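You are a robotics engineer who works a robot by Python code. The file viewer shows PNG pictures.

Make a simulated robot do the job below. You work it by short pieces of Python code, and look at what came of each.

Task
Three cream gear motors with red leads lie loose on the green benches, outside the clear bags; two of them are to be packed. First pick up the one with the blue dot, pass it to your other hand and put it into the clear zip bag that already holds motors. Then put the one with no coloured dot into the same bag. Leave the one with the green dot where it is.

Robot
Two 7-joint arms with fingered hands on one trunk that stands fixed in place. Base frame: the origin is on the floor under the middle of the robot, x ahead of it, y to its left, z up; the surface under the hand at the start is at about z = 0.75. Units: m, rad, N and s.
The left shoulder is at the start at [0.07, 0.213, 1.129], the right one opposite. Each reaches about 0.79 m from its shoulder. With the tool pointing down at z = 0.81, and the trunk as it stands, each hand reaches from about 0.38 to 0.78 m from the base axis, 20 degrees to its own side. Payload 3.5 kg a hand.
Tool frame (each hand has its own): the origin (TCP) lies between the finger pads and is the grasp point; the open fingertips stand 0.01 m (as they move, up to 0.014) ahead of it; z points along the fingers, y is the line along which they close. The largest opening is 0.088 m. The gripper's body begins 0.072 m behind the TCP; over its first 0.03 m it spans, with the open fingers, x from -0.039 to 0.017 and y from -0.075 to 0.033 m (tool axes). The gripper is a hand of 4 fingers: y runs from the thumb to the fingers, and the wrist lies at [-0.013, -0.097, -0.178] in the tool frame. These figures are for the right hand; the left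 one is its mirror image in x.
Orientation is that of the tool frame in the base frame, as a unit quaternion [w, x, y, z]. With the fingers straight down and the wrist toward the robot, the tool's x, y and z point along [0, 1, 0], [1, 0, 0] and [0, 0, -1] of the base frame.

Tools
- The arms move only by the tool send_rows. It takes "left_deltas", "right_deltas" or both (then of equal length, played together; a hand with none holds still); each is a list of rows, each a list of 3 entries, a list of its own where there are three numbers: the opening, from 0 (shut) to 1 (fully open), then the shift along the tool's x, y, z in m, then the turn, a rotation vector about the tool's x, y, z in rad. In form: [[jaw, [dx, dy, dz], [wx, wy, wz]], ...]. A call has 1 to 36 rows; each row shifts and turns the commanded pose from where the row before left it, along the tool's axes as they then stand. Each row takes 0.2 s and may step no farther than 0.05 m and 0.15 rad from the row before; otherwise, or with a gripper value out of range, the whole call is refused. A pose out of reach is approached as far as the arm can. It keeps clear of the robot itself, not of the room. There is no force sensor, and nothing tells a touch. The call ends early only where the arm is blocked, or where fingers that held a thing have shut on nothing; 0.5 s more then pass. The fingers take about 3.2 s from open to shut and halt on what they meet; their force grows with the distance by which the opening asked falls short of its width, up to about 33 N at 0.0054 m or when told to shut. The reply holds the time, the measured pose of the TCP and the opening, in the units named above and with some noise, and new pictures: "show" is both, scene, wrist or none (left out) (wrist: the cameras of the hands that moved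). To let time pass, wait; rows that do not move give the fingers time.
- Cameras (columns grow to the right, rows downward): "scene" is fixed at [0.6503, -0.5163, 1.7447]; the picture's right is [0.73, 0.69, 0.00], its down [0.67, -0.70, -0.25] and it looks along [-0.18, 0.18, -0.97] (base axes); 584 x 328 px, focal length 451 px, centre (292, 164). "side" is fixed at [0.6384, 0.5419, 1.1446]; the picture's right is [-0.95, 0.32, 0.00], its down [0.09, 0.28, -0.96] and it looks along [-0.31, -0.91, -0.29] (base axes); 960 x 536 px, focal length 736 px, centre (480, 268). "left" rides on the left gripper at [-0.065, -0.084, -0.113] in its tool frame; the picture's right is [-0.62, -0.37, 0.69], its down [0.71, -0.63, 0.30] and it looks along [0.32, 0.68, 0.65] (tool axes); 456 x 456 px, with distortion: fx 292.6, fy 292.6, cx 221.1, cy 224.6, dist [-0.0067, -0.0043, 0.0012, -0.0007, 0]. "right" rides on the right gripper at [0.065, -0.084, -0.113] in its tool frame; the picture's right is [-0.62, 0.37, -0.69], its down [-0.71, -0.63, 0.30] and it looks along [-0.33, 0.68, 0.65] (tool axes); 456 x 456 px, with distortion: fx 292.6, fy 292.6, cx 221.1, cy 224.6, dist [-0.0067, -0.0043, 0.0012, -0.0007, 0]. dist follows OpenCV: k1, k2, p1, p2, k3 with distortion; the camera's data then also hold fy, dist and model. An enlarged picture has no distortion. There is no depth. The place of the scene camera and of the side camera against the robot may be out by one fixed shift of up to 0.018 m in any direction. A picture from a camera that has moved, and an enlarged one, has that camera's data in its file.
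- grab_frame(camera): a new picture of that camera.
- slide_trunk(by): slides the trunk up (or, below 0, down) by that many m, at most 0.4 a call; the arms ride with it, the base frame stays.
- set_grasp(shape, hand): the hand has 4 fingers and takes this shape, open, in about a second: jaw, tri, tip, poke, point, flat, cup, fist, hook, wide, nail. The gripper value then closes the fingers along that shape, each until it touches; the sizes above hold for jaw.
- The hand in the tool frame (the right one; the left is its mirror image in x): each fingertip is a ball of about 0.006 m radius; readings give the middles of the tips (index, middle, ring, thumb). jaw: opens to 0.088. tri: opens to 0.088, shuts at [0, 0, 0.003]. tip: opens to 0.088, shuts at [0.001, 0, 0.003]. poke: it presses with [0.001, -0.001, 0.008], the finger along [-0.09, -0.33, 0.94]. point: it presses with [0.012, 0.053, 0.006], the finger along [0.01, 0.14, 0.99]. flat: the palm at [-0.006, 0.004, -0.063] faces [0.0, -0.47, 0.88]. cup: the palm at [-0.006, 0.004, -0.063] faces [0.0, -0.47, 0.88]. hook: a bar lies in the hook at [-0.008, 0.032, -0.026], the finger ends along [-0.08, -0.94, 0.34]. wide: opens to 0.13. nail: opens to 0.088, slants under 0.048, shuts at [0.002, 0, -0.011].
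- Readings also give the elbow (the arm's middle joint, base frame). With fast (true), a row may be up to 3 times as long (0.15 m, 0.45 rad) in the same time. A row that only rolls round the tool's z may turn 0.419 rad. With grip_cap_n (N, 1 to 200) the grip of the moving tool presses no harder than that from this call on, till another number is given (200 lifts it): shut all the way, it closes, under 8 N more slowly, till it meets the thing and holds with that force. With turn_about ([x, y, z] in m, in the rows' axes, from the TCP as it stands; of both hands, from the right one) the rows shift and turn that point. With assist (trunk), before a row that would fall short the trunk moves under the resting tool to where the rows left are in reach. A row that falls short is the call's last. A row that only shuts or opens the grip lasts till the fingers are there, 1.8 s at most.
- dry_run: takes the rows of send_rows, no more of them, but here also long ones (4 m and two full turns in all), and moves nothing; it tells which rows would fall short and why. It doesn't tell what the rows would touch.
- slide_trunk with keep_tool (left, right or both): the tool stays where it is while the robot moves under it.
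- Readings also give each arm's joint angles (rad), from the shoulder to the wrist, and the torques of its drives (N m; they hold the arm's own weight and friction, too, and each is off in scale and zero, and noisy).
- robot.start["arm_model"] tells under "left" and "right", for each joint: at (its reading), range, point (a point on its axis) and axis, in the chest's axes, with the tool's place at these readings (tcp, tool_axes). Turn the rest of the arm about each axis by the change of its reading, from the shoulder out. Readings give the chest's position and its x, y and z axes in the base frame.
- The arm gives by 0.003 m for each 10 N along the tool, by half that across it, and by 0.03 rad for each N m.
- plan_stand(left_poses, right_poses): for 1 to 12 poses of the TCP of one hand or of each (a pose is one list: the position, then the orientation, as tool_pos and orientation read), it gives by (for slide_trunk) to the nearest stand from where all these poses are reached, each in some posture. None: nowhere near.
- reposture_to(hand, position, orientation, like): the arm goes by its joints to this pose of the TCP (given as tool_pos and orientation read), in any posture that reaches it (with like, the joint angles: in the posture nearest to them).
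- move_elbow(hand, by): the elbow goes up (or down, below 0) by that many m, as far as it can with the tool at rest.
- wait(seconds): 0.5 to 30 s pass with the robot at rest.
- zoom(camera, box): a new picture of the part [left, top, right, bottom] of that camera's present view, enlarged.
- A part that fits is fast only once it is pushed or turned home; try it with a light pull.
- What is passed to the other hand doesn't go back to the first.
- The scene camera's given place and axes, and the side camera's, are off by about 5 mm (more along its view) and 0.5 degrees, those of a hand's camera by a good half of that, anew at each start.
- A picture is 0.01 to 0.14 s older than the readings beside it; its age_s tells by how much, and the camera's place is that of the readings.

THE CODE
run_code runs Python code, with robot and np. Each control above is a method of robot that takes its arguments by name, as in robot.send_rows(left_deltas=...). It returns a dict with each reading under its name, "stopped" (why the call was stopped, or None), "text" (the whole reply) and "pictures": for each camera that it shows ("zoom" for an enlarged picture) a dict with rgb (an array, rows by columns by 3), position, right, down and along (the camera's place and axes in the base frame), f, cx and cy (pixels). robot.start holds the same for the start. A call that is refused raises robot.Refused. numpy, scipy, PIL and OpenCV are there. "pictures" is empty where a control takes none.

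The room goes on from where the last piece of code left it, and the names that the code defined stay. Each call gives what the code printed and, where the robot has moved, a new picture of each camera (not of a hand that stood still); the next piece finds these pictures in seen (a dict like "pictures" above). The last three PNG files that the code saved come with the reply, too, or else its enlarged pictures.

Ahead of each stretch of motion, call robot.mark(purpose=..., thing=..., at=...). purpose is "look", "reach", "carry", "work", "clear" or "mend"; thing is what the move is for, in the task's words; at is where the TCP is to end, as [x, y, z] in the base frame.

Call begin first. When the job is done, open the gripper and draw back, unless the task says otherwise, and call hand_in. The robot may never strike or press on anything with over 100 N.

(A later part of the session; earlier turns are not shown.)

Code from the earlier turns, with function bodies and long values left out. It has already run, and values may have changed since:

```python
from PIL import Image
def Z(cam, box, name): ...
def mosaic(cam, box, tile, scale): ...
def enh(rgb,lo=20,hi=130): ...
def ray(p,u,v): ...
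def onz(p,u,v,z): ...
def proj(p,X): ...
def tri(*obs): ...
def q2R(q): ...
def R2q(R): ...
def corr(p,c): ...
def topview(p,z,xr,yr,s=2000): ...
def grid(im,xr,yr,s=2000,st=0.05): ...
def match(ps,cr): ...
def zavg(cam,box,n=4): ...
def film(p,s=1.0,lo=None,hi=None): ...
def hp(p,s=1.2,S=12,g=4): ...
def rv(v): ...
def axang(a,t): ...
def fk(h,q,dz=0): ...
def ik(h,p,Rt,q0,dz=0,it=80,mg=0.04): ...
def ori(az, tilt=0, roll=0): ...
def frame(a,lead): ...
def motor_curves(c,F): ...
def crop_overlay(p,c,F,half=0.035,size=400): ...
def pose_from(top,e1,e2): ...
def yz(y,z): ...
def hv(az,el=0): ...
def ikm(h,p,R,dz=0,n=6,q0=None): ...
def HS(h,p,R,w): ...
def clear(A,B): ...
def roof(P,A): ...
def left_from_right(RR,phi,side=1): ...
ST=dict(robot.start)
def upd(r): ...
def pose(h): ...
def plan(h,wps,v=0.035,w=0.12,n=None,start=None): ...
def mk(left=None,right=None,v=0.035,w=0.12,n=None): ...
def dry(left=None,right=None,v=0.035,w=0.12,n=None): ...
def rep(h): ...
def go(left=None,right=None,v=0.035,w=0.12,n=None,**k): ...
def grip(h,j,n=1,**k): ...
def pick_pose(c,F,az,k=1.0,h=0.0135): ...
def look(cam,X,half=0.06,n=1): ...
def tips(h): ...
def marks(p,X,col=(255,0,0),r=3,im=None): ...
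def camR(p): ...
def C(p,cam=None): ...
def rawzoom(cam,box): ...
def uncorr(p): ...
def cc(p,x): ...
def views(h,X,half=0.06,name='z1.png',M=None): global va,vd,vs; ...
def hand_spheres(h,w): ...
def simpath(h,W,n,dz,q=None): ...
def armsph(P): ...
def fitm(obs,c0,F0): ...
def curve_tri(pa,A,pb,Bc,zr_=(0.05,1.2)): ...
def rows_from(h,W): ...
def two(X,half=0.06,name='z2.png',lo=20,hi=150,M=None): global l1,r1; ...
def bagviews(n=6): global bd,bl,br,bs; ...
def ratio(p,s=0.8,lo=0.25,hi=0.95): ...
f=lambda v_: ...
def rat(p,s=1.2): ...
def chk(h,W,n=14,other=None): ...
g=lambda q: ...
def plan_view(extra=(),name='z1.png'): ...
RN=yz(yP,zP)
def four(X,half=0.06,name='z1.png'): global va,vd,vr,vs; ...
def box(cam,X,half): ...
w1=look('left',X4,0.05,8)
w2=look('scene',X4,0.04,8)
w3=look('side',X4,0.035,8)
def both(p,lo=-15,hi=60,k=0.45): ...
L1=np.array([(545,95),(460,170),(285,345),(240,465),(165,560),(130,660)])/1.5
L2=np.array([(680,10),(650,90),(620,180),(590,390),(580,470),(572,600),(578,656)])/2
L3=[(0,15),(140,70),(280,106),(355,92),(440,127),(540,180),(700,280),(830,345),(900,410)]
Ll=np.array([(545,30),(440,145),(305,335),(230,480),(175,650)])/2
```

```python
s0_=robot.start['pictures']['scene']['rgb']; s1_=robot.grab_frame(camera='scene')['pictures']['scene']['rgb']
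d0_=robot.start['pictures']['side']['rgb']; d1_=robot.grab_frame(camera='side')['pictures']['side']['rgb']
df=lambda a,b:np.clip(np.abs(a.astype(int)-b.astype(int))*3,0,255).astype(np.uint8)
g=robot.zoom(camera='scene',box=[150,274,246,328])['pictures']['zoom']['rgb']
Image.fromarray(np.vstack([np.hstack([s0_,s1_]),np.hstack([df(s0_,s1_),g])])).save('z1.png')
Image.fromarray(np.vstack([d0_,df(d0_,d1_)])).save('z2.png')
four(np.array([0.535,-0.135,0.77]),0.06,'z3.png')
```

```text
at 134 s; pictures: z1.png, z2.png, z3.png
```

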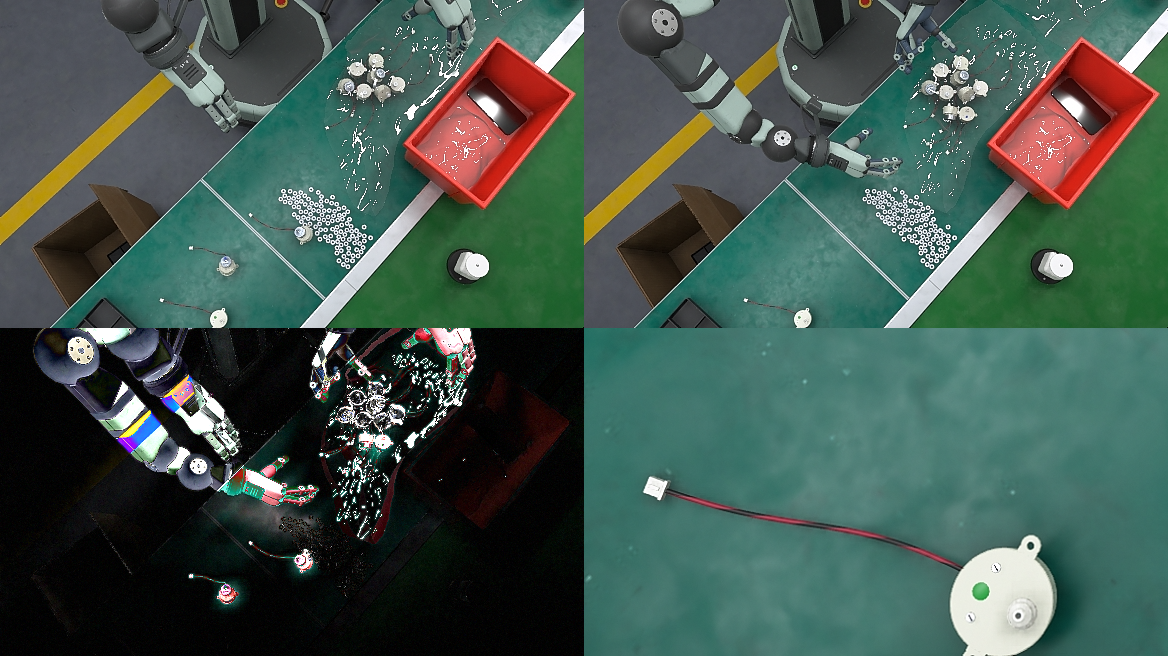

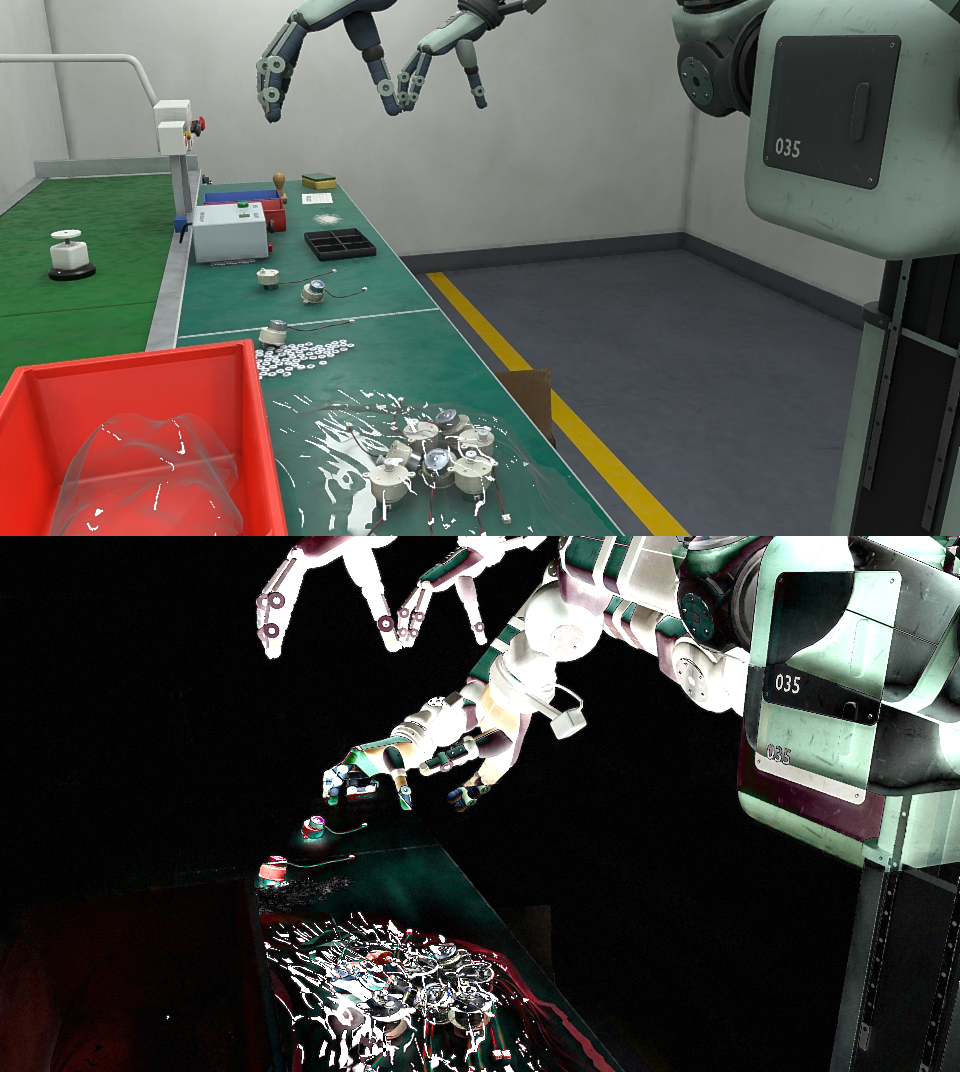

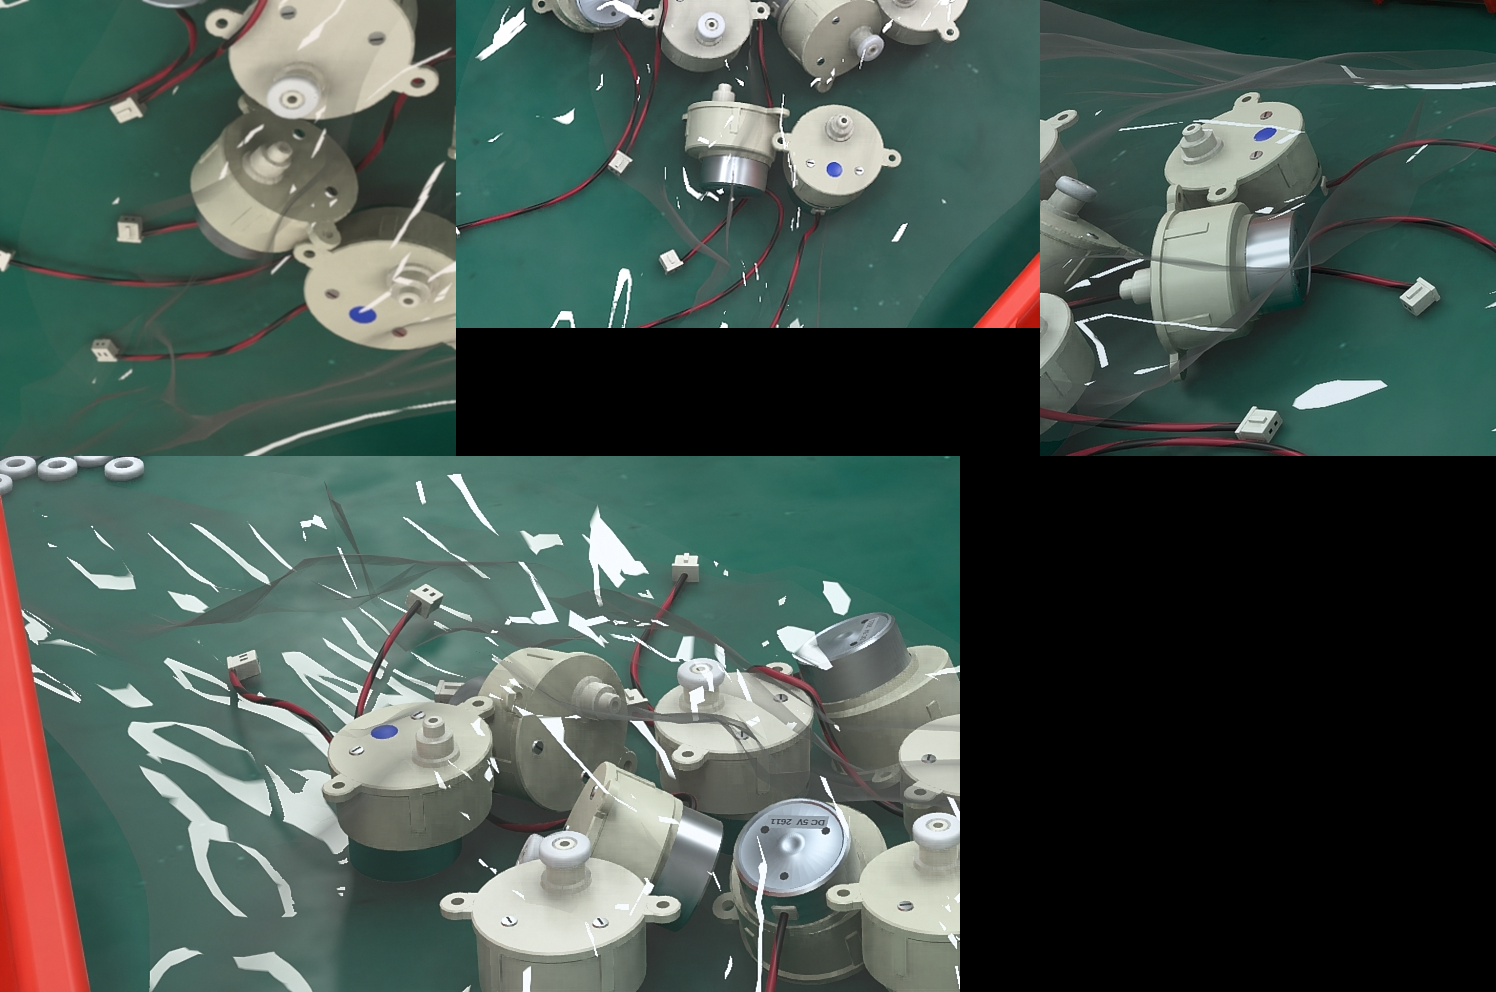

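Request:
hand_in()

```text
Handed in.
```

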